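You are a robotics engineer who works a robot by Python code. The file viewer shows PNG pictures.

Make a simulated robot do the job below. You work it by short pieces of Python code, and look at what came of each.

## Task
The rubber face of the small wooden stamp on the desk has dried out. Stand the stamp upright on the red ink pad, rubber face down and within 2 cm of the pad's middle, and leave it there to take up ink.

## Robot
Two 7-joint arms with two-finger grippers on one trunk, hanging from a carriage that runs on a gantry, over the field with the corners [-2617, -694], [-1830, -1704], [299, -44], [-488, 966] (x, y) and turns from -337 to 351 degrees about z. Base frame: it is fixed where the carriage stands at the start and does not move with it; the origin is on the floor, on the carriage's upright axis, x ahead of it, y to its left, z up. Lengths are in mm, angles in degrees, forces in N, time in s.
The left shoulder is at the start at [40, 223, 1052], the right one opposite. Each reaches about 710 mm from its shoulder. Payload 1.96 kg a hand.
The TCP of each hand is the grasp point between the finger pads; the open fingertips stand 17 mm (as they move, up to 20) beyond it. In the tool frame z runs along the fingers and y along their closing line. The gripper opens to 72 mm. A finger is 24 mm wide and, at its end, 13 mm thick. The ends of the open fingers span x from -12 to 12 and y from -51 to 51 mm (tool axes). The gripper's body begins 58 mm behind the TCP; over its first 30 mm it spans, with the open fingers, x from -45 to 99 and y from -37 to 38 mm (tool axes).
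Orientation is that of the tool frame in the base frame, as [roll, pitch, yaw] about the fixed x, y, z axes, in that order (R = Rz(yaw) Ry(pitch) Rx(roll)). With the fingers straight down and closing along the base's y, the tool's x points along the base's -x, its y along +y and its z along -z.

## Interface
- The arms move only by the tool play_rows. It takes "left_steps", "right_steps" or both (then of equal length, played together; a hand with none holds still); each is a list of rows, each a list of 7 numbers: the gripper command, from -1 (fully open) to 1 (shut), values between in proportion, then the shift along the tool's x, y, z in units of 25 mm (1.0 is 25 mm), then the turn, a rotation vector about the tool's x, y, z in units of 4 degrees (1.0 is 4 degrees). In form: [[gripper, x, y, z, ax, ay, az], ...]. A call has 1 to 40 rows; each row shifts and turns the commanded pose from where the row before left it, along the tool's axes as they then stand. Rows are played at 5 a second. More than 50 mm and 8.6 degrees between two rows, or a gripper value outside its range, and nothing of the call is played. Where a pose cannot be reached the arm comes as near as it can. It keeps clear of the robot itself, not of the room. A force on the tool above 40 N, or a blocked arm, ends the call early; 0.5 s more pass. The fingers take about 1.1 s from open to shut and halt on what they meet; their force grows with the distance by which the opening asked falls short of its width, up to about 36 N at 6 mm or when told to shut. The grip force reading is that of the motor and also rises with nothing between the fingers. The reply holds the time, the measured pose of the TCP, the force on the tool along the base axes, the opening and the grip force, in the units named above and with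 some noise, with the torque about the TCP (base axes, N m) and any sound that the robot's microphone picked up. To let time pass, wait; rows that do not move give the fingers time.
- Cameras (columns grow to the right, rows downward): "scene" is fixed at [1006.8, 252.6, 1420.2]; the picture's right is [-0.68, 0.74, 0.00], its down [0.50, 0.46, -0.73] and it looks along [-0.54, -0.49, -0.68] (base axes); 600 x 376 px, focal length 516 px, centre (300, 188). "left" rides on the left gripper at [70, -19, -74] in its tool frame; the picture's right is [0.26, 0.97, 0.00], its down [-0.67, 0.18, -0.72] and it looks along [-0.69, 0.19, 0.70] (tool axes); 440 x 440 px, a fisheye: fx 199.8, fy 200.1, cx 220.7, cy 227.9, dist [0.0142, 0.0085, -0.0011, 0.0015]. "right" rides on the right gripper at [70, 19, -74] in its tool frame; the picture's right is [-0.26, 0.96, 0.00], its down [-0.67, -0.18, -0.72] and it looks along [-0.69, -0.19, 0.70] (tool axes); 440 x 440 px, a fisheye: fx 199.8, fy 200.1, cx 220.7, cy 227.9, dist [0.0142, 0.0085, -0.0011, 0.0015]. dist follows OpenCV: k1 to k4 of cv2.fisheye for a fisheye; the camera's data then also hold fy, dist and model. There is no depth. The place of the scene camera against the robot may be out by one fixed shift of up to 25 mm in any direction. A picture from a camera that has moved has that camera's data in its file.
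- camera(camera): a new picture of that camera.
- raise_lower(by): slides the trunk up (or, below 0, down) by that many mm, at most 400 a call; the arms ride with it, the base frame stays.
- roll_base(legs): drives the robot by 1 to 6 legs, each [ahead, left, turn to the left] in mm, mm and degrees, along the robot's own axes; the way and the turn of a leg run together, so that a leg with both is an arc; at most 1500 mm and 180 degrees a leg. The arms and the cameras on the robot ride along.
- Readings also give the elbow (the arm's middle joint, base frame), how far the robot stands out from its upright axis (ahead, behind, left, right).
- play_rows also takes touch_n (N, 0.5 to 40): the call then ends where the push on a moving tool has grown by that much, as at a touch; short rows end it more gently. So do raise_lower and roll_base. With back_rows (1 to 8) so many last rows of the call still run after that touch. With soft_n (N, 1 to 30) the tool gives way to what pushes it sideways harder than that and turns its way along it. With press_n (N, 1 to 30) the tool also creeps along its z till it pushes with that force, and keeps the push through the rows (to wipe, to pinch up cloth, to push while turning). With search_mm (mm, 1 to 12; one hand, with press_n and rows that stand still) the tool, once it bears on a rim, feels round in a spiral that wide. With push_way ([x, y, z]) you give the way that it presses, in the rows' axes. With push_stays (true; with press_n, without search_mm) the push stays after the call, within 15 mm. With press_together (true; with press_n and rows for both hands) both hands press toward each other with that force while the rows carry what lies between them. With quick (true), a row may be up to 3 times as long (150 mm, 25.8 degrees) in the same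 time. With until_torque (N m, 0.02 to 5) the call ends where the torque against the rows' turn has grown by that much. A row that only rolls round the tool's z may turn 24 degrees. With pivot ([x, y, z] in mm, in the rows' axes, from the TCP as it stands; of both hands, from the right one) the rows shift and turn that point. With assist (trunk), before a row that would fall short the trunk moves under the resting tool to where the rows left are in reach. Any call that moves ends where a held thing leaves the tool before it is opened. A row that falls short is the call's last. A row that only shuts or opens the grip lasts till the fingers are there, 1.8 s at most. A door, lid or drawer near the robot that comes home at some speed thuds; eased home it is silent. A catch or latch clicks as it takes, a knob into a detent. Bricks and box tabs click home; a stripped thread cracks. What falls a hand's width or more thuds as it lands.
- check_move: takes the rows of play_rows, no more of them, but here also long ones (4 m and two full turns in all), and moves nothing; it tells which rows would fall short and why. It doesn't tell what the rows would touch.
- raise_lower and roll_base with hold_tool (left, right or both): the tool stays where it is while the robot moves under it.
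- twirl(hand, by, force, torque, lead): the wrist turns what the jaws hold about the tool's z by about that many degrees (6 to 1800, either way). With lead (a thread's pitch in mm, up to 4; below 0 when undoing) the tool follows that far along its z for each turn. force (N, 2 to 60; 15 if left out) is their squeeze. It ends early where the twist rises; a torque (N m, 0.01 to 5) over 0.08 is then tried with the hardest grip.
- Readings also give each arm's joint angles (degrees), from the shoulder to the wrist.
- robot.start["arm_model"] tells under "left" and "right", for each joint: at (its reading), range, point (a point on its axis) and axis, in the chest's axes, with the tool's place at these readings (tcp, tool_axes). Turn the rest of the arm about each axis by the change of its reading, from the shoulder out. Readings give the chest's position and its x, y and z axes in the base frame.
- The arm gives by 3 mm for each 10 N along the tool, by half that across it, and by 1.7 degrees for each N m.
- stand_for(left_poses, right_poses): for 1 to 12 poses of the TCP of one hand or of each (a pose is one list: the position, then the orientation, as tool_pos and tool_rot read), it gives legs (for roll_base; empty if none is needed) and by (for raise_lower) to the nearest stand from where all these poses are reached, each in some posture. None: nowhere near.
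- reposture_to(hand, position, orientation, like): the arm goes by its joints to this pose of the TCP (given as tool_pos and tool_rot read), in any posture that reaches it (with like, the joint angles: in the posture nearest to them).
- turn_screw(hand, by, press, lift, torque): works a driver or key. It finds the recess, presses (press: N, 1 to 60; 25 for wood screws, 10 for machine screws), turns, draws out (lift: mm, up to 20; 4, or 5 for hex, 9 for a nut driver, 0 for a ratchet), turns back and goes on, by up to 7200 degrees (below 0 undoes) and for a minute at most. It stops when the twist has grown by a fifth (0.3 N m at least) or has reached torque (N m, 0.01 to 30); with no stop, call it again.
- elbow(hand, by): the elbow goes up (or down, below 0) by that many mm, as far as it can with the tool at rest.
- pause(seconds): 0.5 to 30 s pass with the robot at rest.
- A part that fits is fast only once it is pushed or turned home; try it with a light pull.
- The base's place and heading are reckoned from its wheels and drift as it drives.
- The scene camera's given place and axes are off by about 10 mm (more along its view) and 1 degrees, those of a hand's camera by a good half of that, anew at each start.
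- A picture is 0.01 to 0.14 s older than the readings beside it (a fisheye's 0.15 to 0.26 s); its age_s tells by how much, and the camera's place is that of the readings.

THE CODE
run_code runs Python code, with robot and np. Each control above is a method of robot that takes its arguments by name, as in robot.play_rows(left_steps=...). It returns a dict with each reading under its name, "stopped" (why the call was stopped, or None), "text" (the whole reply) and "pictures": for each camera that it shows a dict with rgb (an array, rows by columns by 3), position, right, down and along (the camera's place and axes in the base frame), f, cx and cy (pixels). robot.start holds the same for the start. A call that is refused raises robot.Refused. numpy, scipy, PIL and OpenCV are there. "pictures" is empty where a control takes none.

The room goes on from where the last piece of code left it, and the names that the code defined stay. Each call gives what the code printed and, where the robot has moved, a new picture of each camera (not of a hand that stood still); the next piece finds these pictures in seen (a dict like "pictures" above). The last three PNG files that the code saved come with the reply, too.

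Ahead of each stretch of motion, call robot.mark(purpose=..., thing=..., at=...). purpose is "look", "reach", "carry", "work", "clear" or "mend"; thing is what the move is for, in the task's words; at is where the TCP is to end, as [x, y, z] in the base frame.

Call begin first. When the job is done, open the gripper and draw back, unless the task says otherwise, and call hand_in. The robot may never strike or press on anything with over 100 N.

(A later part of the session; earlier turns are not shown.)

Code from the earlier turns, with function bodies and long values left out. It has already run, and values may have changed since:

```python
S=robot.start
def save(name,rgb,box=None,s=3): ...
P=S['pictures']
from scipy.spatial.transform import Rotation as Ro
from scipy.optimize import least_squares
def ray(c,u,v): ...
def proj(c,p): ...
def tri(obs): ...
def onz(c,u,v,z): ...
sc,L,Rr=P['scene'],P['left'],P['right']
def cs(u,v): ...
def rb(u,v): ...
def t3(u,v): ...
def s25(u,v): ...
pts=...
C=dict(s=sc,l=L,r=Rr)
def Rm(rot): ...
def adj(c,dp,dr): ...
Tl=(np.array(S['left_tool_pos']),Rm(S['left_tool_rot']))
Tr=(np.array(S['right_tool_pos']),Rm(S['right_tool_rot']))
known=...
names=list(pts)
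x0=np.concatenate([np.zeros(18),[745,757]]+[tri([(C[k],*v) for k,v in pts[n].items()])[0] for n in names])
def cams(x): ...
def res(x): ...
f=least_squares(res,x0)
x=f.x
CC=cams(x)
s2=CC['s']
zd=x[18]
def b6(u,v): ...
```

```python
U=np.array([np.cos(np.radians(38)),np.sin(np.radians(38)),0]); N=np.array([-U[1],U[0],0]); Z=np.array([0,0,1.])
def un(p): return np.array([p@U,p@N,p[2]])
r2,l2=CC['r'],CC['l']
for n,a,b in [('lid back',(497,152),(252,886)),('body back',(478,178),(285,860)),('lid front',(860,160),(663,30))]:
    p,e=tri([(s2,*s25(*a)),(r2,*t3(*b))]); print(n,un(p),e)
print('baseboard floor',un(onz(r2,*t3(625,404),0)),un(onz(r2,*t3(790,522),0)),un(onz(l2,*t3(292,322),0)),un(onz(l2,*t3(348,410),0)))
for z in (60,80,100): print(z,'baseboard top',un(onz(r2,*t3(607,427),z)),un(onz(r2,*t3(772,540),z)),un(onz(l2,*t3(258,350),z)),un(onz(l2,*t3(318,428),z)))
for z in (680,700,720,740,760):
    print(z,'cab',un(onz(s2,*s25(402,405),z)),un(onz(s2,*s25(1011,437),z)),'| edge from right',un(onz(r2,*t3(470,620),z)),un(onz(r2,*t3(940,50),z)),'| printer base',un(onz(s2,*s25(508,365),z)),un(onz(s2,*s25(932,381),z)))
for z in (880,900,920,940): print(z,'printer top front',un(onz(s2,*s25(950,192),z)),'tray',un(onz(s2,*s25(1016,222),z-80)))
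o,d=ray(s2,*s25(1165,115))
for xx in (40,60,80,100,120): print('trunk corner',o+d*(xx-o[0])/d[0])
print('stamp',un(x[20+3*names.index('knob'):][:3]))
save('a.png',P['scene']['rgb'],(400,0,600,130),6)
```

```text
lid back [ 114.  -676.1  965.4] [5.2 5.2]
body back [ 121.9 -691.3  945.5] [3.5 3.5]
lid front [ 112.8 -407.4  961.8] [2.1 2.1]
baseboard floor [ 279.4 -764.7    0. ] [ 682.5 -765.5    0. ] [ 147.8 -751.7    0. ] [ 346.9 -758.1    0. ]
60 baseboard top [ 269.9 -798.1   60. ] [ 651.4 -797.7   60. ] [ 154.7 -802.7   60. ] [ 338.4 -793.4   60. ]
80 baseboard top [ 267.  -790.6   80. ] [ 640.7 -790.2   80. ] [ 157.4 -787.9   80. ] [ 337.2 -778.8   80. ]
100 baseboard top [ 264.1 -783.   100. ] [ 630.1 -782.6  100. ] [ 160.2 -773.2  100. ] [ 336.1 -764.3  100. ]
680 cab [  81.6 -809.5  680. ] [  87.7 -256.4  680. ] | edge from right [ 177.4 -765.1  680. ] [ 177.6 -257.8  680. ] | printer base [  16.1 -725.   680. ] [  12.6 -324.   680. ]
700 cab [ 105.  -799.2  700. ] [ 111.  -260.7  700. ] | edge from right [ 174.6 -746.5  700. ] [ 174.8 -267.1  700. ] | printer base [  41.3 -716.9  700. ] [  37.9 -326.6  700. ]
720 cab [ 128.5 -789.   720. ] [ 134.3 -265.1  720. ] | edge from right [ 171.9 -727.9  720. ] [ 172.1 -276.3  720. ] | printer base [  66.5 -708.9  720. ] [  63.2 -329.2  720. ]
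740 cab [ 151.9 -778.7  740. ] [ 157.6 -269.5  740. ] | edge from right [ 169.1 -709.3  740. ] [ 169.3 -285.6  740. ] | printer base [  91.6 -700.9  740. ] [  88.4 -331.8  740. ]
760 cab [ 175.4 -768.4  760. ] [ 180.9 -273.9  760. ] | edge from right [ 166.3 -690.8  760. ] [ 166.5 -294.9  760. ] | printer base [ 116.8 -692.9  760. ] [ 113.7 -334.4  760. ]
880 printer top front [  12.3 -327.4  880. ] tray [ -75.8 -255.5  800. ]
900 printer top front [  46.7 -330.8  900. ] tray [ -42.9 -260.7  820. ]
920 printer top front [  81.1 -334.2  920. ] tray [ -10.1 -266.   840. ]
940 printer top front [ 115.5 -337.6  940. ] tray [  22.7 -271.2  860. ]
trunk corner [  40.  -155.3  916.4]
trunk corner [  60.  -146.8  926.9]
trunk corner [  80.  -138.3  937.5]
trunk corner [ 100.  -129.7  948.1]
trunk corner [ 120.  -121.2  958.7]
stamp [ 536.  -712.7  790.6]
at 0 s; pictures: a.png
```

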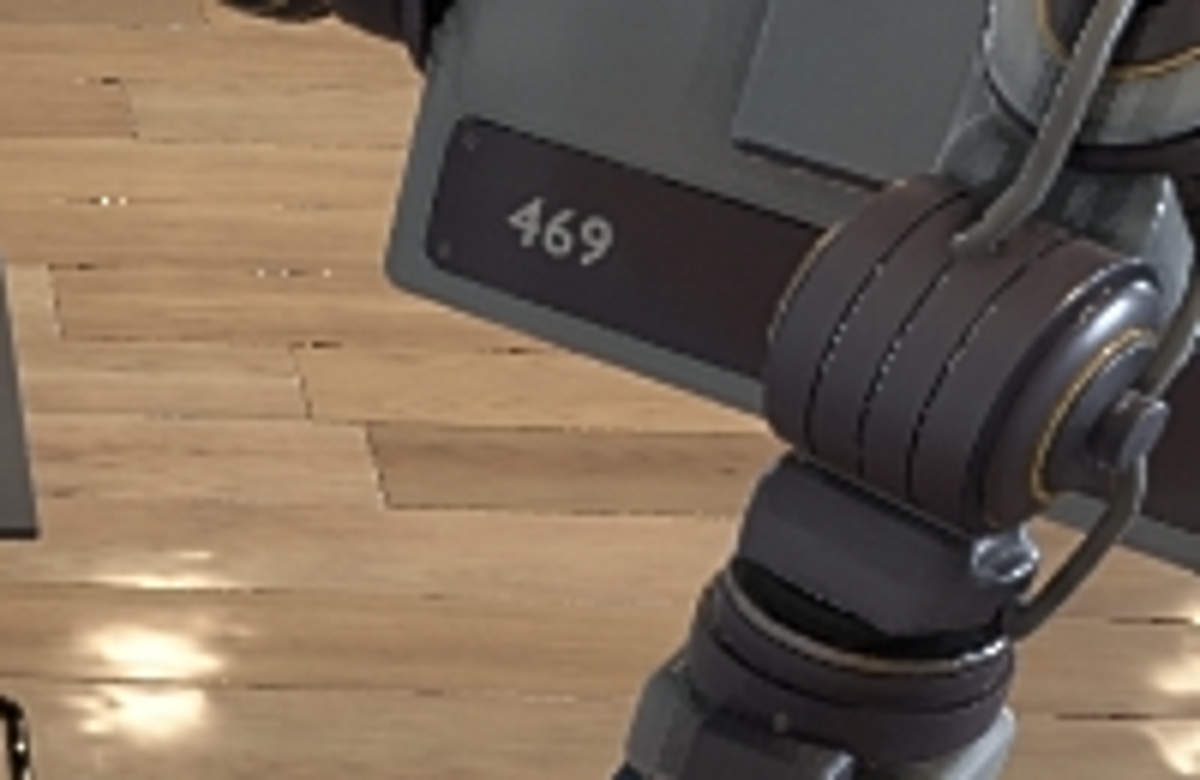

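```python
AM=S['arm_model']['right']
def fk(q,am=AM):
    R=np.eye(3);t=np.zeros(3);pts_=[]
    for i in range(7):
        p=np.array(am['point'][i]);a=np.array(am['axis'][i]);a=a/np.linalg.norm(a)
        pts_.append(R@p+t)
        Ri=Ro.from_rotvec(a*np.radians(q[i]-am['at'][i])).as_matrix()
        t=R@(p-Ri@p)+t;R=R@Ri
    return R@np.array(am['tcp'])+t,R@np.array(am['tool_axes']).T,pts_
def Rz(a): return Ro.from_euler('z',a,degrees=True).as_matrix()
def toolR(az,tilt):
    # az: bearing of the tool's x (camera side); the wrist leans toward it by tilt
    h=Rz(az)@np.array([1.,0,0]);t=np.radians(tilt)
    z=-(np.cos(t)*Z+np.sin(t)*h);xx=np.cos(t)*h-np.sin(t)*Z
    return np.column_stack([xx,np.cross(z,xx),z])
def eul(R): return Ro.from_matrix(R).as_euler('xyz',degrees=True)
rng=np.array(AM['range'])
def ik(p,R,base,hd,q0,cz=1053):
    B=Rz(hd);pl=B.T@(p-np.array([base[0],base[1],cz]));Rl=B.T@R
    def r(q):
        a,b,_=fk(q);return np.concatenate([a-pl,Ro.from_matrix(b.T@Rl).as_rotvec(degrees=True)*3,(q-q0)*0.01])
    s=least_squares(r,np.clip(q0,rng[:,0]+1,rng[:,1]-1),bounds=(rng[:,0],rng[:,1]))
    return s.x,np.linalg.norm(s.fun[:6]),[B@k+np.array([base[0],base[1],cz]) for k in fk(s.x)[2]]
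knob=np.array([861.1,-231.6,790.6]);pad=np.mean([x[20+3*names.index('pad%d'%i):][:3] for i in(1,2,3,4)],axis=0);print(pad)
Rg=toolR(128,12);Rp=toolR(219,12);place=pad+[0,0,55]
print(robot.stand_for(right_poses=[list(knob)+list(eul(Rg)),list(knob+[0,0,90])+list(eul(Rg)),list(place)+list(eul(Rp))]))
q0=np.array(AM['at'])
for (u,n,hd) in [(190,-140,0),(190,-140,10),(190,-140,20),(190,-140,30),(150,-130,20),(150,-130,30),(195,-170,15),(120,-120,38)]:
    b=u*U+n*N;print('---',u,n,hd,b)
    q=q0
    for p,R in[(knob+[0,0,90],Rg),(knob,Rg),(place+[0,0,70],Rp),(place,Rp)]:
        q,e,k=ik(p,R,b,hd,q);print(q,round(e,1),'elbow',un(k[3]),'reach',round(np.linalg.norm(k[5]-k[1])))
for z in (450,700,900,1000): print(z,'chair',un(onz(l2,*t3(1190,705),z)),un(onz(l2,*t3(1100,835),z)),un(onz(l2,*t3(1035,765),z)))
```

```text
[516.1 -57.  747.2]
{'stopped': None, 'text': 'legs: [[296.9, -41.2, 0.0], [0.0, 0.0, 30.0]]\nby: 100.0', 'legs': [[296.9, -41.2, 0.0], [0.0, 0.0, 30.0]], 'by': 100.0, 'pictures': {}}
--- 190 -140 0 [235.9   6.7   0. ]
[ 95.4  -2.3  -9.5  11.9   0.  -72.1  53.9] 18.6 elbow [ 294.5 -496.8 1050.5] reach 537
[ 86.   -2.2 -10.   11.9   0.  -61.7  55.5] 24.6 elbow [ 291.1 -494.7 1007.7] reach 537
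[158.7  -7.7  33.3 135.8   4.3 -10.2  -7.1] 0.0 elbow [ 205.6 -371.2 1283.3] reach 253
[143.1 -15.1  29.2 132.7   4.8   3.7  -7.9] 0.0 elbow [ 266.9 -379.9 1236.8] reach 265
--- 190 -140 10 [235.9   6.7   0. ]
[106.    6.4  -3.3  32.1  20.5 -65.5  35.7] 0.0 elbow [ 332.8 -502.8 1097.6] reach 525
[ 90.8   7.3  -3.   21.5  14.5 -61.5  41.6] 0.0 elbow [ 333.  -507.2 1028.9] reach 533
[111.7  31.8  85.3 144.   77.7  -4.4  -5.8] 0.4 elbow [ 261.7 -559.4 1138. ] reach 216
[ 99.8  29.3  75.4 140.1  75.2  13.8  -9.8] 0.0 elbow [ 282.3 -559.  1086.9] reach 230
--- 190 -140 20 [235.9   6.7   0. ]
[120.3  19.7  -0.8  56.5  30.5 -50.7  28.2] 0.0 elbow [ 346.8 -517.7 1152.7] reach 489
[107.2  21.7   3.3  52.4  26.1 -42.9  31.8] 0.0 elbow [ 358.3 -528.5 1098.2] reach 498
[108.2  39.   88.7 144.   84.  -11.1  -3.3] 27.6 elbow [ 314.  -564.4 1121.2] reach 215
[ 92.5  38.4  82.  144.   84.   12.5  -3.8] 16.3 elbow [ 326.4 -565.9 1058.8] reach 215
--- 190 -140 30 [235.9   6.7   0. ]
[132.9  31.7  -8.9  71.6  32.2 -42.3  26.5] 0.0 elbow [ 356.8 -530.1 1182.5] reach 459
[118.6  35.3  -3.5  68.4  26.5 -33.7  30.6] 0.0 elbow [ 374.5 -544.4 1130.2] reach 468
[111.7  47.4  83.9 144.   84.  -17.6  -2.4] 55.4 elbow [ 356.5 -563.3 1122.8] reach 215
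[ 91.7  47.2  80.3 144.   84.    8.5  -2.7] 43.3 elbow [ 369.7 -564.6 1054.2] reach 215
--- 150 -130 20 [198.2 -10.1   0. ]
[105.4  16.1  -6.7  30.1  19.3 -66.6  36.6] 0.0 elbow [ 331.7 -502.2 1092.9] reach 527
[ 89.   17.5  -4.7  18.1  10.8 -63.6  44.9] 0.0 elbow [ 329.6 -507.2 1021. ] reach 535
[141.5  30.5  48.  144.   48.5  -5.4  -5.5] 0.2 elbow [ 236.8 -512.8 1225.3] reach 217
[126.1  25.7  42.2 140.4  45.4  11.4  -8.2] 0.0 elbow [ 287.7 -510.  1179.5] reach 231
--- 150 -130 30 [198.2 -10.1   0. ]
[120.8  28.8  -6.4  53.1  30.6 -52.3  26.9] 0.0 elbow [ 347.8 -512.1 1145.4] reach 495
[106.9  31.5  -0.4  49.   25.3 -44.8  31.4] 0.0 elbow [ 358.2 -521.7 1091. ] reach 504
[112.   51.1  83.3 144.   84.  -10.9  -6. ] 27.1 elbow [ 303.9 -563.9 1119.2] reach 215
[ 92.3  51.3  82.1 144.   84.   12.6  -6.7] 15.7 elbow [ 315.4 -566.1 1056.7] reach 215
--- 195 -170 15 [258.3 -13.9   0. ]
[120.4  12.5   3.7  59.1  31.4 -49.9  31.4] 0.0 elbow [ 338.9 -532.1 1157.9] reach 485
[107.6  13.9   6.5  55.   27.5 -41.8  34.6] 0.0 elbow [ 351.9 -543.2 1103.5] reach 493
[107.1  26.2  91.7 144.   84.   -8.2   4.8] 16.0 elbow [ 325.8 -565.6 1126.1] reach 215
[ 94.1  24.7  81.4 144.   84.   14.3   5. ] 4.7 elbow [ 340.2 -564.8 1066.7] reach 215
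--- 120 -120 38 [168.4 -20.7   0. ]
[120.8  36.7 -11.7  48.3  29.8 -54.8  25.7] 0.0 elbow [ 350.5 -503.  1135. ] reach 503
[105.7  39.9  -3.7  44.   23.5 -47.7  31. ] 0.0 elbow [ 358.8 -511.3 1080.2] reach 511
[118.9  62.8  75.1 144.   84.  -11.1 -10.5] 27.3 elbow [ 288.7 -562.2 1115.9] reach 215
[ 91.4  64.1  83.2 144.   84.   12.5 -11.7] 15.9 elbow [ 298.5 -565.2 1053. ] reach 215
450 chair [1233.6  554.7  450. ] [1687.1  442.4  450. ] [1256.3  213.   450. ]
700 chair [804.3 255.7 700. ] [1052.9  194.2  700. ] [816.7  68.3 700. ]
900 chair [460.8  16.6 900. ] [545.6  -4.4 900. ] [465.  -47.3 900. ]
1000 chair [ 289. -103. 1000.] [ 291.9 -103.7 1000. ] [ 289.2 -105.2 1000. ]
at 0 s; pictures: scene
```

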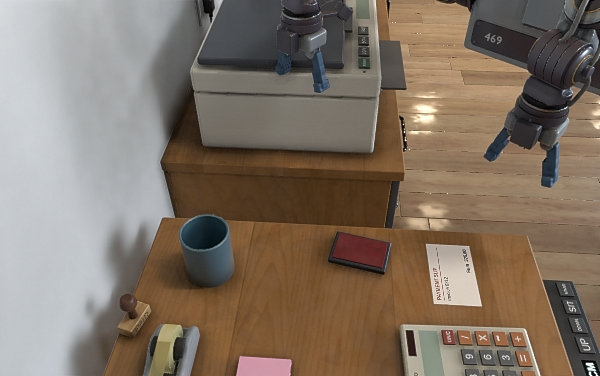

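```python
def trunk_clear(u,n,hd):
    rel=Rz(hd).T@((122-u)*U+(-335-n)*N)
    dx=max(abs(rel[0])-95,0);dy=max(abs(rel[1])-145,0);return np.hypot(dx,dy)
out=[]
for u in (170,200):
  for n in (-150,-180,-210):
    for hd in (-5,0,5,10,15):
      for dz in (0,60,100):
        b=u*U+n*N;q=q0;m=[];reach=[]
        for p,R in[(knob+[0,0,90],Rg),(knob,Rg),(place+[0,0,60],Rp),(place,Rp)]:
            q,e,k=ik(p,R,b,hd,q,1053+dz);m.append(min(np.min(q-rng[:,0]),np.min(rng[:,1]-q))-e);reach.append(round(np.linalg.norm(k[5]-k[1])))
        out.append((round(min(min(m),(530-max(reach))/2),1),u,n,hd,dz,round(trunk_clear(u,n,hd)),reach))
for o in sorted(out,reverse=True)[:25]:print(o)
```

```text
(np.float64(6.3), 170, -210, 10, 0, 0, [502, 511, 244, 256])
(np.float64(6.0), 200, -210, 10, 100, 2, [488, 514, 246, 281])
(5.5, 200, -210, 5, 60, 2, [500, 519, 244, 270])
(np.float64(5.5), 170, -210, 15, 60, 0, [488, 507, 240, 267])
(4.5, 170, -210, 15, 100, 0, [494, 521, 257, 290])
(np.float64(3.8), 170, -180, 15, 60, 16, [503, 522, 234, 261])
(np.float64(3.5), 200, -210, 15, 100, 1, [469, 497, 232, 268])
(np.float64(3.2), 200, -210, 5, 0, 2, [496, 505, 231, 244])
(3.0, 200, -210, 0, 0, 2, [516, 524, 247, 259])
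(np.float64(2.8), 200, -210, 10, 60, 2, [481, 501, 229, 257])
(2.5, 170, -210, 10, 60, 0, [506, 525, 256, 281])
(np.float64(2.3), 170, -210, 15, 0, 0, [483, 492, 227, 240])
(2.0, 170, -180, 10, 0, 14, [518, 526, 238, 251])
(np.float64(1.9), 200, -180, 5, 0, 27, [512, 521, 226, 239])
(np.float64(1.8), 200, -180, 15, 100, 28, [486, 512, 225, 262])
(np.float64(1.2), 200, -180, 10, 60, 28, [497, 516, 223, 251])
(0.5, 200, -150, 15, 100, 56, [503, 529, 222, 260])
(np.float64(0.5), 170, -180, 15, 0, 16, [499, 508, 220, 234])
(0.0, 200, -180, 10, 100, 28, [504, 530, 240, 276])
(0.0, 170, -210, 5, 0, 0, [522, 530, 260, 272])
(np.float64(-0.2), 170, -150, 15, 0, 44, [517, 525, 217, 231])
(np.float64(-0.3), 200, -210, 10, 0, 2, [477, 486, 216, 229])
(-1.0, 200, -210, 5, 100, 2, [507, 532, 260, 293])
(np.float64(-1.3), 200, -210, 15, 60, 1, [462, 483, 215, 243])
(-1.5, 200, -150, 10, 60, 55, [515, 533, 221, 249])
at 0 s; pictures: none, as the robot has not moved
```

```python
def show(r):
    for k in ('stopped','time_s','right_tool_pos','right_tool_rot','right_wrist_force','right_moment','right_width','right_finger_force','right_joint angles','right_elbow','left_tool_pos','robot x, y, heading','chest position'):
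        if k in r: print(k,r[k])
    extra=[k for k in r if k not in S and k not in('text','pictures')]
    for k in extra: print('EXTRA',k,r[k])
robot.mark(purpose="reach",thing="small wooden stamp",at=[861,-232,791])
r=robot.raise_lower(by=85); print(r['stopped'],r['chest position'])
if not r['stopped']:
    r=robot.roll_base(legs=[[280,-62,10]])
print(r['text'])
```

```text
None [-1.3, 0.9, 1136.1]
time_s: 3.8
left_tool_pos: [613.4, 127.1, 1022.3]
left_tool_rot: [180.0, -0.1, -170.2]
left_wrist_force: [0.1, -0.6, 0.1]
left_moment: [-0.01, 0.01, 0.01]
left_width: 71.9
left_finger_force: 0.1
left_joint angles: [154.7, 3.1, 31.1, 113.4, 21.3, -43.9, 12.5]
left_elbow: [415.2, 210.5, 1363.1]
right_tool_pos: [753.4, -234.6, 1060.3]
right_tool_rot: [-179.9, 0.0, -170.2]
right_wrist_force: [-0.1, 0.1, 0.1]
right_moment: [-0.01, 0.01, 0.02]
right_width: 72.0
right_finger_force: 0.1
right_joint angles: [152.4, 8.0, 0.5, 93.8, 13.9, -57.7, -15.1]
right_elbow: [507.9, -262.8, 1354.8]
trunk travel left (down, up): [-460.0, 380.0]
robot x, y, heading: [284.1, -42.3, 9.7]
stands out: [474.0, 94.0, 287.0, 326.0]
chest position: [283.9, -37.8, 1137.7]
chest axes: [[0.9855, 0.1699, 0.0001], [-0.1699, 0.9855, 0.0], [-0.0001, 0.0, 1.0]]
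at 4 s; pictures: scene, right, left
```

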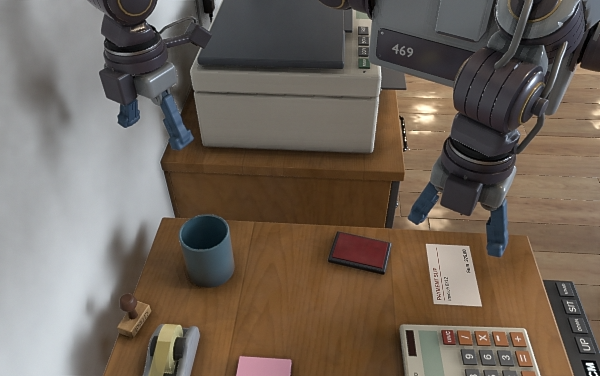

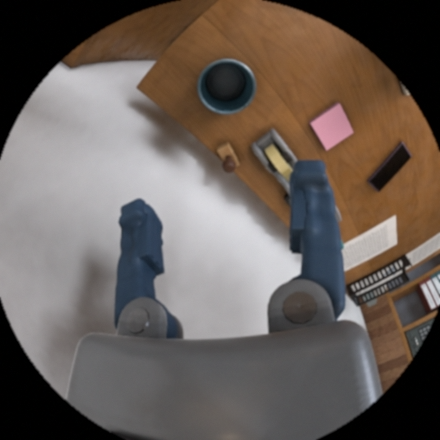

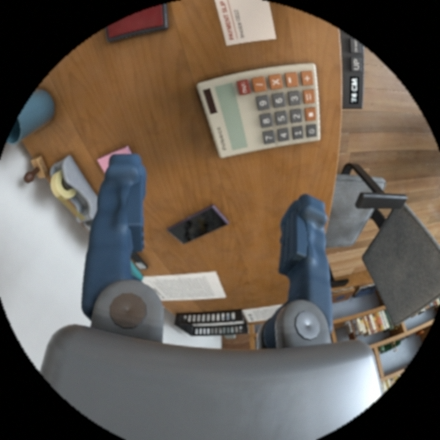

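```python
P1=dict(seen); r1=r
for n,p in P1.items(): print(n,{k:v for k,v in p.items() if k in('position','right','down','along')})
save('a.png',P1['right']['rgb'],(125,45,365,215),5)
save('b.png',P1['left']['rgb'],(0,0,290,220),5)
save('c.png',P1['scene']['rgb'],(90,60,220,170),9)
```

```text
scene {'position': array([1006.8,  252.6, 1420.2]), 'right': array([-0.7,  0.7,  0. ]), 'down': array([ 0.5,  0.5, -0.7]), 'along': array([-0.5, -0.5, -0.7])}
right {'position': array([ 680.8, -228.4, 1135.1]), 'right': array([ 0.1,  1. , -0. ]), 'down': array([ 0.7, -0.1,  0.7]), 'along': array([ 0.7, -0.1, -0.7])}
left {'position': array([ 547. ,   97.2, 1096.9]), 'right': array([-0.4,  0.9, -0. ]), 'down': array([0.6, 0.3, 0.7]), 'along': array([ 0.6,  0.3, -0.7])}
at 4 s; pictures: a.png, b.png, c.png
```

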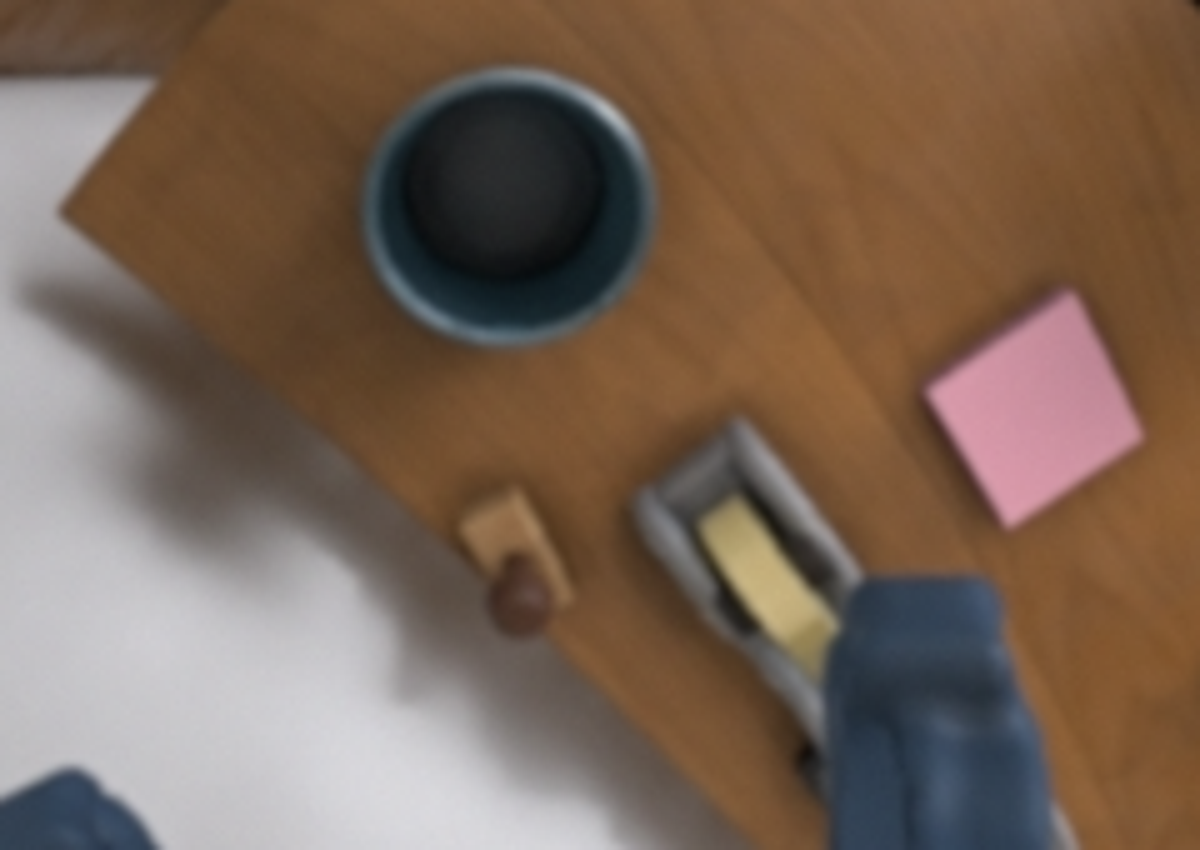

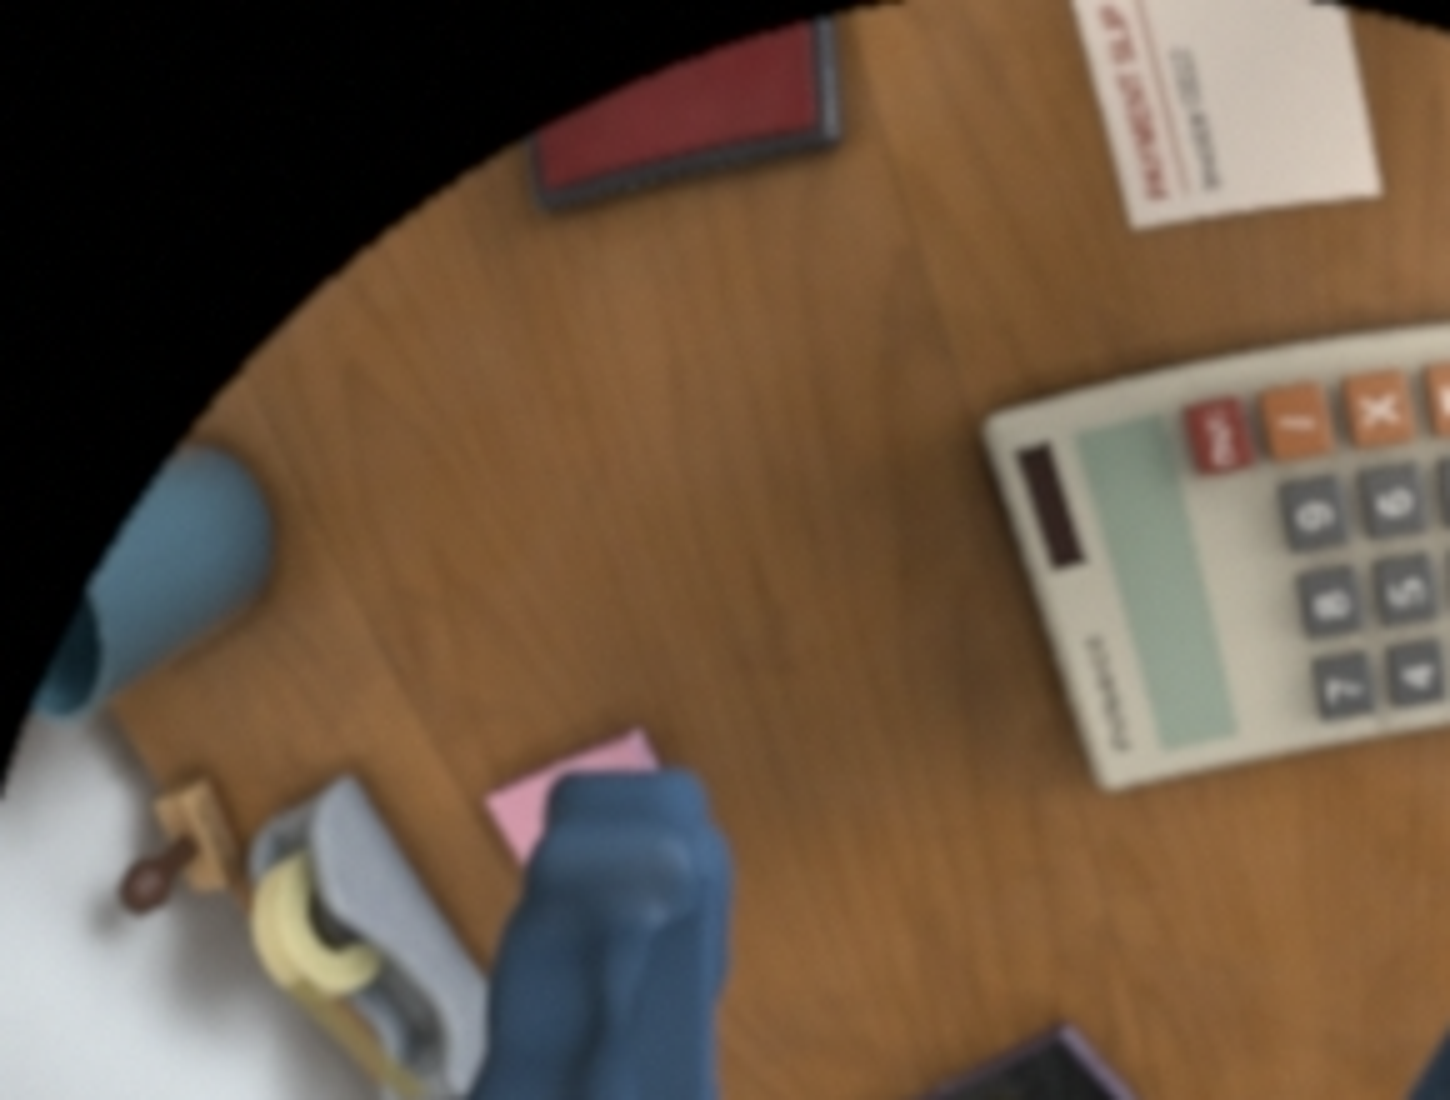

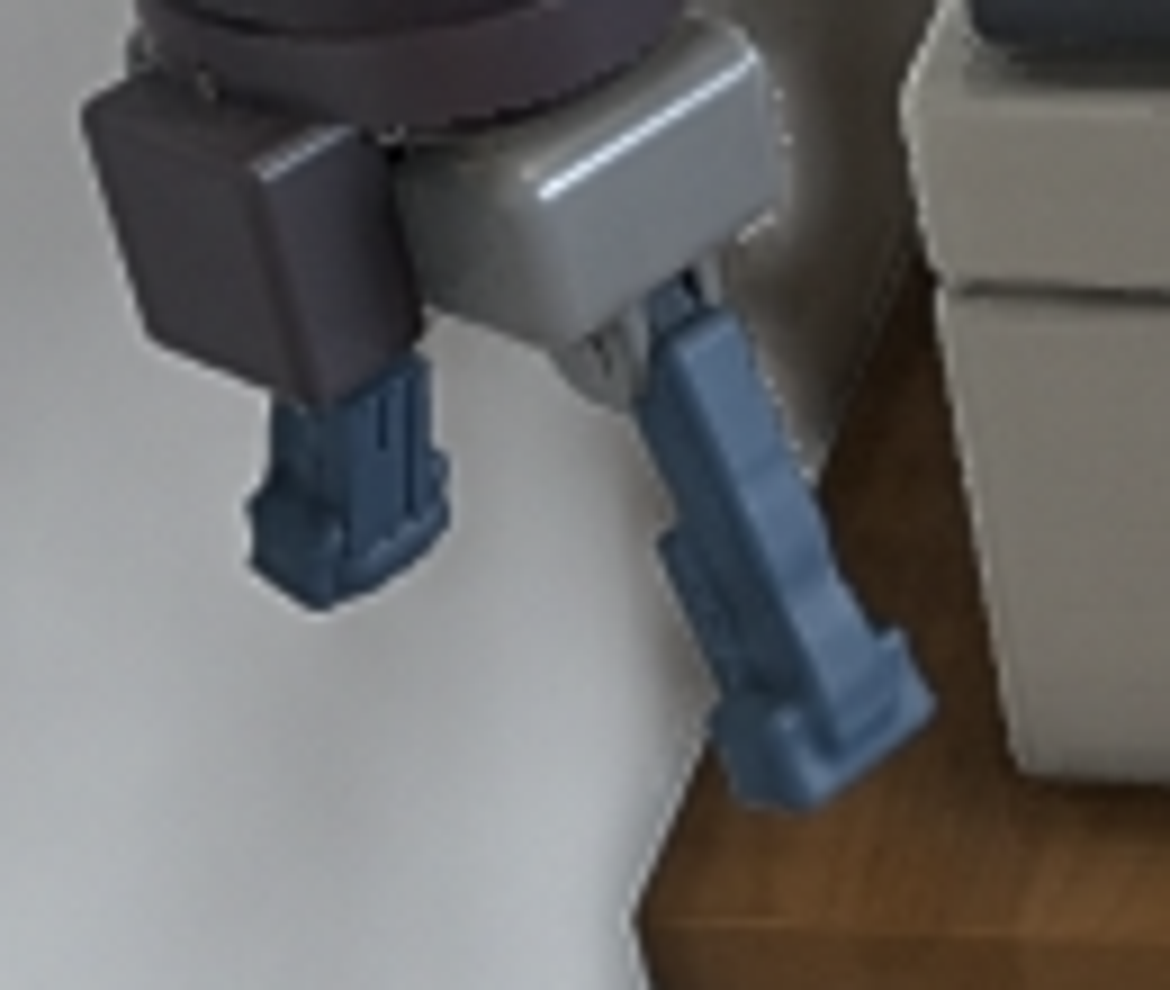

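```python
np.set_printoptions(precision=2,suppress=True,linewidth=160)
def ra(u,v): return (125+u/5,45+v/5)
def lb(u,v): return (u/5,v/5)
V={'s':('s',sc,False),'l':('l',L,True),'r':('r',Rr,True),'l1':('l',P1['left'],False),'r1':('r',P1['right'],False)}
pts['knob'].update(r1=ra(520,600),l1=lb(146,886))
pts['deskW'].update(r1=ra(60,211))
pts['pinkA'].update(r1=ra(1071,288),l1=lb(640,729))
pts['pinkB']=dict(s=s25(598,891),r1=ra(924,393),l1=lb(485,799))
pts['pad4'].update(l1=lb(546,190)); pts['pad3'].update(l1=lb(815,126))
pts['slipB'].update(l1=lb(1135,230)); pts['slipC'].update(l1=lb(1383,194))
pts['blkR']=dict(s=b6(354,688),r1=ra(516,491),l1=lb(198,785))
pts['blkF']=dict(s=b6(287,664),r1=ra(460,528),l1=lb(158,802))
pts['blkN']=dict(s=b6(248,852),r1=ra(570,598))
pts['mugrim']=dict(s=b6(686,256),r1=ra(509,207),r=t3(850,802))
def tool(r,h='right'): return np.array(r[h+'_tool_pos'],float),Rm(r[h+'_tool_rot'])
T1=tool(r1)
known0=known
known1=[(T1[0]+T1[1]@np.array([-12,44.5,16]),(90+770/9,60+803/9)),(T1[0]+T1[1]@np.array([-12,-44.5,16]),(90+285/9,60+587/9))]
def camadj(c,d):
    B=np.column_stack([c['right'],c['down'],c['along']]); return adj(c,B@d[:3],B@d[3:6])
def drift(p,d): return Rz(d[2])@p+np.array([d[0],d[1],0])
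def cams(x):
    o={}
    for k,(w,c,old) in V.items():
        i='slr'.index(w); c=camadj(c,x[6*i:6*i+6])
        if old:
            d=x[20:23]; c=adj(c,drift(c['position'],d)-c['position'],[0,0,d[2]])
        o[k]=c
    return o
def res(x):
    c=cams(x); r=[]
    r+=list(x[0:3]/15)+list(x[3:6]/0.7)+list(x[6:9]/3.5)+list(x[9:12]/0.5)+list(x[12:15]/3.5)+list(x[15:18]/0.5)+list(x[20:23]/[4,4,0.4])+[(x[18]-740)/4]
    for j,n in enumerate(names):
        p=x[23+3*j:26+3*j]
        for k,uv in pts[n].items(): r+=list((proj(c[k],p)-uv)/0.7)
        if n[:4] in('slip','desk'): r.append((p[2]-x[18])/0.5)
        if n[:3]=='pad': r.append((p[2]-x[19])/0.5)
    for p,uv in known0: r+=list((proj(c['s'],drift(p,x[20:23]))-uv)/1.5)
    for p,uv in known1: r+=list((proj(c['s'],p)-uv)/1.5)
    return np.array(r)
def solve():
    global names,x,CC,W
    names=list(pts)
    x0=np.concatenate([np.zeros(18),[740,752,0,0,0]]+[tri([(V[k][1],*v) for k,v in pts[n].items()])[0] for n in names])
    f=least_squares(res,x0,loss='soft_l1',f_scale=1.5); x=f.x; CC=cams(x)
    cov=np.linalg.inv(f.jac.T@f.jac); sd=np.sqrt(np.diag(cov))
    print('cost',f.cost,len(f.fun)-len(x)); print(x[:18].reshape(3,6),x[18:23])
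    W={n:x[23+3*j:26+3*j] for j,n in enumerate(names)}
    for j,n in enumerate(names): print(n,W[n],sd[23+3*j:26+3*j],{k:np.round(proj(CC[k],W[n])-uv,1).tolist() for k,uv in pts[n].items()})
solve()
print('wall',[un(onz(CC['r'],*t3(*a),0)) for a in((625,404),(790,522))],'knob',un(W['knob']))
```

```text
cost 30.200105223971207 74
[[ -2.62  -2.8  -24.62   0.28  -0.02   0.51]
 [  0.01  -0.4   15.01  -0.16  -0.33  -0.22]
 [  0.91  -2.44  10.3   -0.21  -0.29  -0.3 ]] [737.76 749.5    2.07  -1.86  -0.03]
slipA [423.2   14.83 737.79] [3.16 2.48 2.38] {'s': [-0.4, 0.2], 'l': [0.1, 0.1], 'r': [0.2, -0.5]}
slipB [523.87  93.93 737.95] [2.84 2.22 2.41] {'s': [0.1, 0.4], 'l': [0.0, -0.3], 'r': [-0.2, -0.3], 'l1': [-0.2, 0.1]}
slipC [475.97 153.67 737.81] [3.15 2.41 2.4 ] {'s': [0.4, 0.2], 'l': [0.1, -0.1], 'l1': [-0.6, -0.1]}
slipD [375.91  74.85 737.79] [3.5  2.63 2.4 ] {'s': [-0.2, 0.0], 'l': [0.1, -0.1]}
deskW [ 697.47 -388.42  737.6 ] [2.71 3.19 2.41] {'s': [0.2, -0.3], 'l': [0.1, 0.4], 'r': [-0.3, 0.7], 'r1': [0.3, -0.1]}
deskF [281.14 140.59 737.6 ] [4.19 2.99 2.41] {'s': [0.0, -1.1], 'l': [0.1, 0.4]}
pad1 [ 512.76 -110.26  749.42] [2.82 2.37 2.41] {'s': [0.5, 0.0], 'r': [-0.3, -0.1], 'l': [-0.3, 0.6]}
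pad2 [475.72 -30.56 749.6 ] [2.98 2.41 2.43] {'s': [0.1, 0.3], 'r': [-0.3, -0.1]}
pad3 [526.92  -6.19 749.37] [2.74 2.21 2.43] {'s': [0.2, -0.4], 'r': [-0.1, 0.7], 'l1': [0.1, -0.1]}
pad4 [565.4  -84.62 749.6 ] [2.56 2.28 2.43] {'s': [-0.6, -0.1], 'r': [-0.0, -0.2], 'l1': [0.5, 0.0]}
knob [ 863.47 -232.33  793.34] [2.05 2.54 2.82] {'s': [-0.1, -0.3], 'l': [0.5, 0.1], 'r': [-0.1, 0.1], 'r1': [0.1, 0.4], 'l1': [0.3, -0.9]}
pinkA [749.19  -6.52 745.97] [2.07 2.06 2.94] {'s': [0.7, 0.3], 'r': [-0.7, -0.0], 'r1': [0.2, -0.1], 'l1': [-0.8, 0.2]}
pinkB [798.39 -66.87 748.35] [1.96 2.13 3.05] {'s': [-0.3, -0.2], 'r1': [0.2, 0.3], 'l1': [0.5, -0.3]}
blkR [ 834.82 -231.86  754.49] [2.16 2.69 3.34] {'s': [0.8, 0.7], 'r1': [-0.4, 0.3], 'l1': [-1.4, 0.1]}
blkF [ 844.84 -251.53  759.52] [2.25 3.12 3.38] {'s': [-1.4, -0.3], 'r1': [1.2, -0.7], 'l1': [0.1, -0.4]}
blkN [ 882.26 -212.1   756.43] [2.1  2.66 3.39] {'s': [-0.2, -0.0], 'r1': [0.1, -0.2]}
mugrim [ 716.37 -225.37  831.68] [2.07 2.28 2.5 ] {'s': [-0.0, -0.2], 'r1': [-0.1, 0.2], 'r': [0.2, -0.3]}
wall [array([ 288.77, -765.97,    0.  ]), array([ 692.59, -767.74,    0.  ])] knob [ 537.38 -714.68  793.34]
at 4 s; pictures: none, as the robot has not moved
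```

```python
from scipy.spatial.transform import Slerp
def rows_from(poses,p0,R0,grips):
    rows=[];p,R=p0,R0
    for (q,Q),g in zip(poses,grips):
        rows.append([float(g)]+list(map(float,R.T@(q-p)/25))+list(map(float,Ro.from_matrix(R.T@Q).as_rotvec(degrees=True)/4)));p,R=q,Q
    return rows
def ease(n):
    t=np.arange(1,n+1)/n; return t*t*(3-2*t)
def seg(p0,R0,p1,R1,n):
    sl=Slerp([0,1],Ro.from_matrix([R0,R1])); return [(p0+(p1-p0)*s,sl(s).as_matrix()) for s in ease(n)]
knob=W['knob'].copy()
pre=knob-70*Rg[:,2]
p0,R0=tool(r1)
poses=seg(p0,R0,pre,Rg,12)
rows=rows_from(poses,p0,R0,[-1]*12)
ck=robot.check_move(right_steps=rows+rows_from([(knob,Rg)],pre,Rg,[-1])); print(ck['text'])
print(np.max(np.linalg.norm(np.array(rows)[:,4:],axis=1))*4)
```

```text
every row is in reach
7.781125717308752
at 4 s; pictures: scene
```

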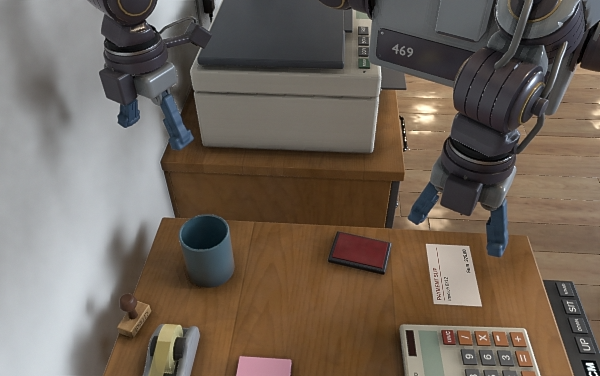

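```python
robot.mark(purpose="reach",thing="small wooden stamp",at=[float(v) for v in knob])
r2_=robot.play_rows(right_steps=rows); show(r2_); print(pre,eul(Rg))
```

```text
stopped None
time_s 6.6
right_tool_pos [854.2, -221.1, 862.7]
right_tool_rot [-180.0, 12.1, 128.1]
right_wrist_force [0.0, -0.3, -0.1]
right_moment [-0.04, 0.02, -0.01]
right_width 72.0
right_finger_force 0.1
right_joint angles [107.2, 5.0, 11.4, 58.5, 29.6, -38.7, 38.8]
right_elbow [618.5, -226.0, 1186.8]
left_tool_pos [613.6, 127.1, 1022.3]
robot x, y, heading [284.6, -42.3, 9.7]
chest position [284.3, -37.9, 1137.7]
EXTRA right joints allow a turn about the tool's z of [190.0, -310.0]
[ 854.51 -220.86  861.81] [-180.   12.  128.]
at 7 s; pictures: scene, right
```

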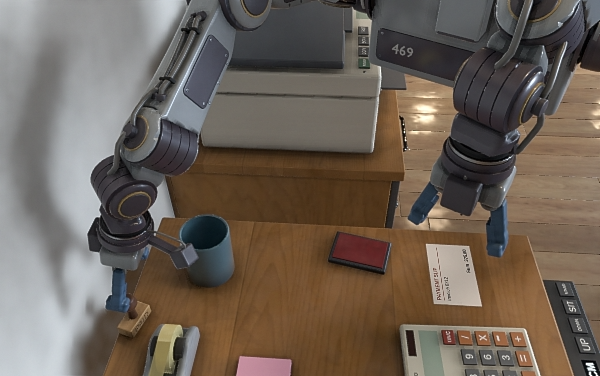

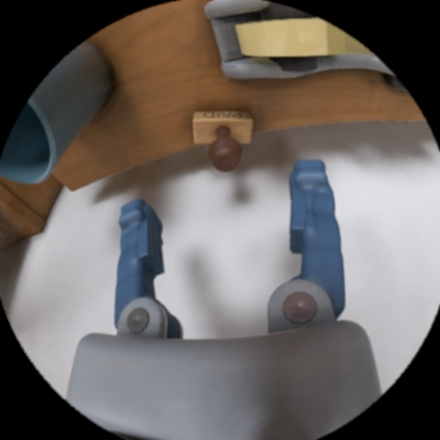

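```python
P2=dict(seen); T2=tool(r2_)
c2=camadj(P2['right'],x[12:18])
print('knob pred',proj(c2,knob),'raw',proj(P2['right'],knob))
for p in [(12,38,17),(12,51,17),(12,-38,17),(12,-51,17),(0,0,0)]:
    w=T2[0]+T2[1]@np.array(p); print(p,proj(c2,w),proj(P2['right'],w))
save('a.png',P2['right']['rgb'],(175,95,275,185),12)
save('b.png',P2['right']['rgb'],(50,140,360,340),4)
save('c.png',P2['scene']['rgb'],(70,200,220,350),8)
```

```text
knob pred [221.18 159.39] raw [221.04 161.5 ]
(12, 38, 17) [289.76 172.13] [283.59 173.28]
(12, 51, 17) [314.68 168.05] [306.33 169.34]
(12, -38, 17) [147.84 203.65] [154.31 202.55]
(12, -51, 17) [129.47 208.78] [136.9  207.39]
(0, 0, 0) [219.86 228.34] [220.78 224.27]
at 7 s; pictures: a.png, b.png, c.png
```

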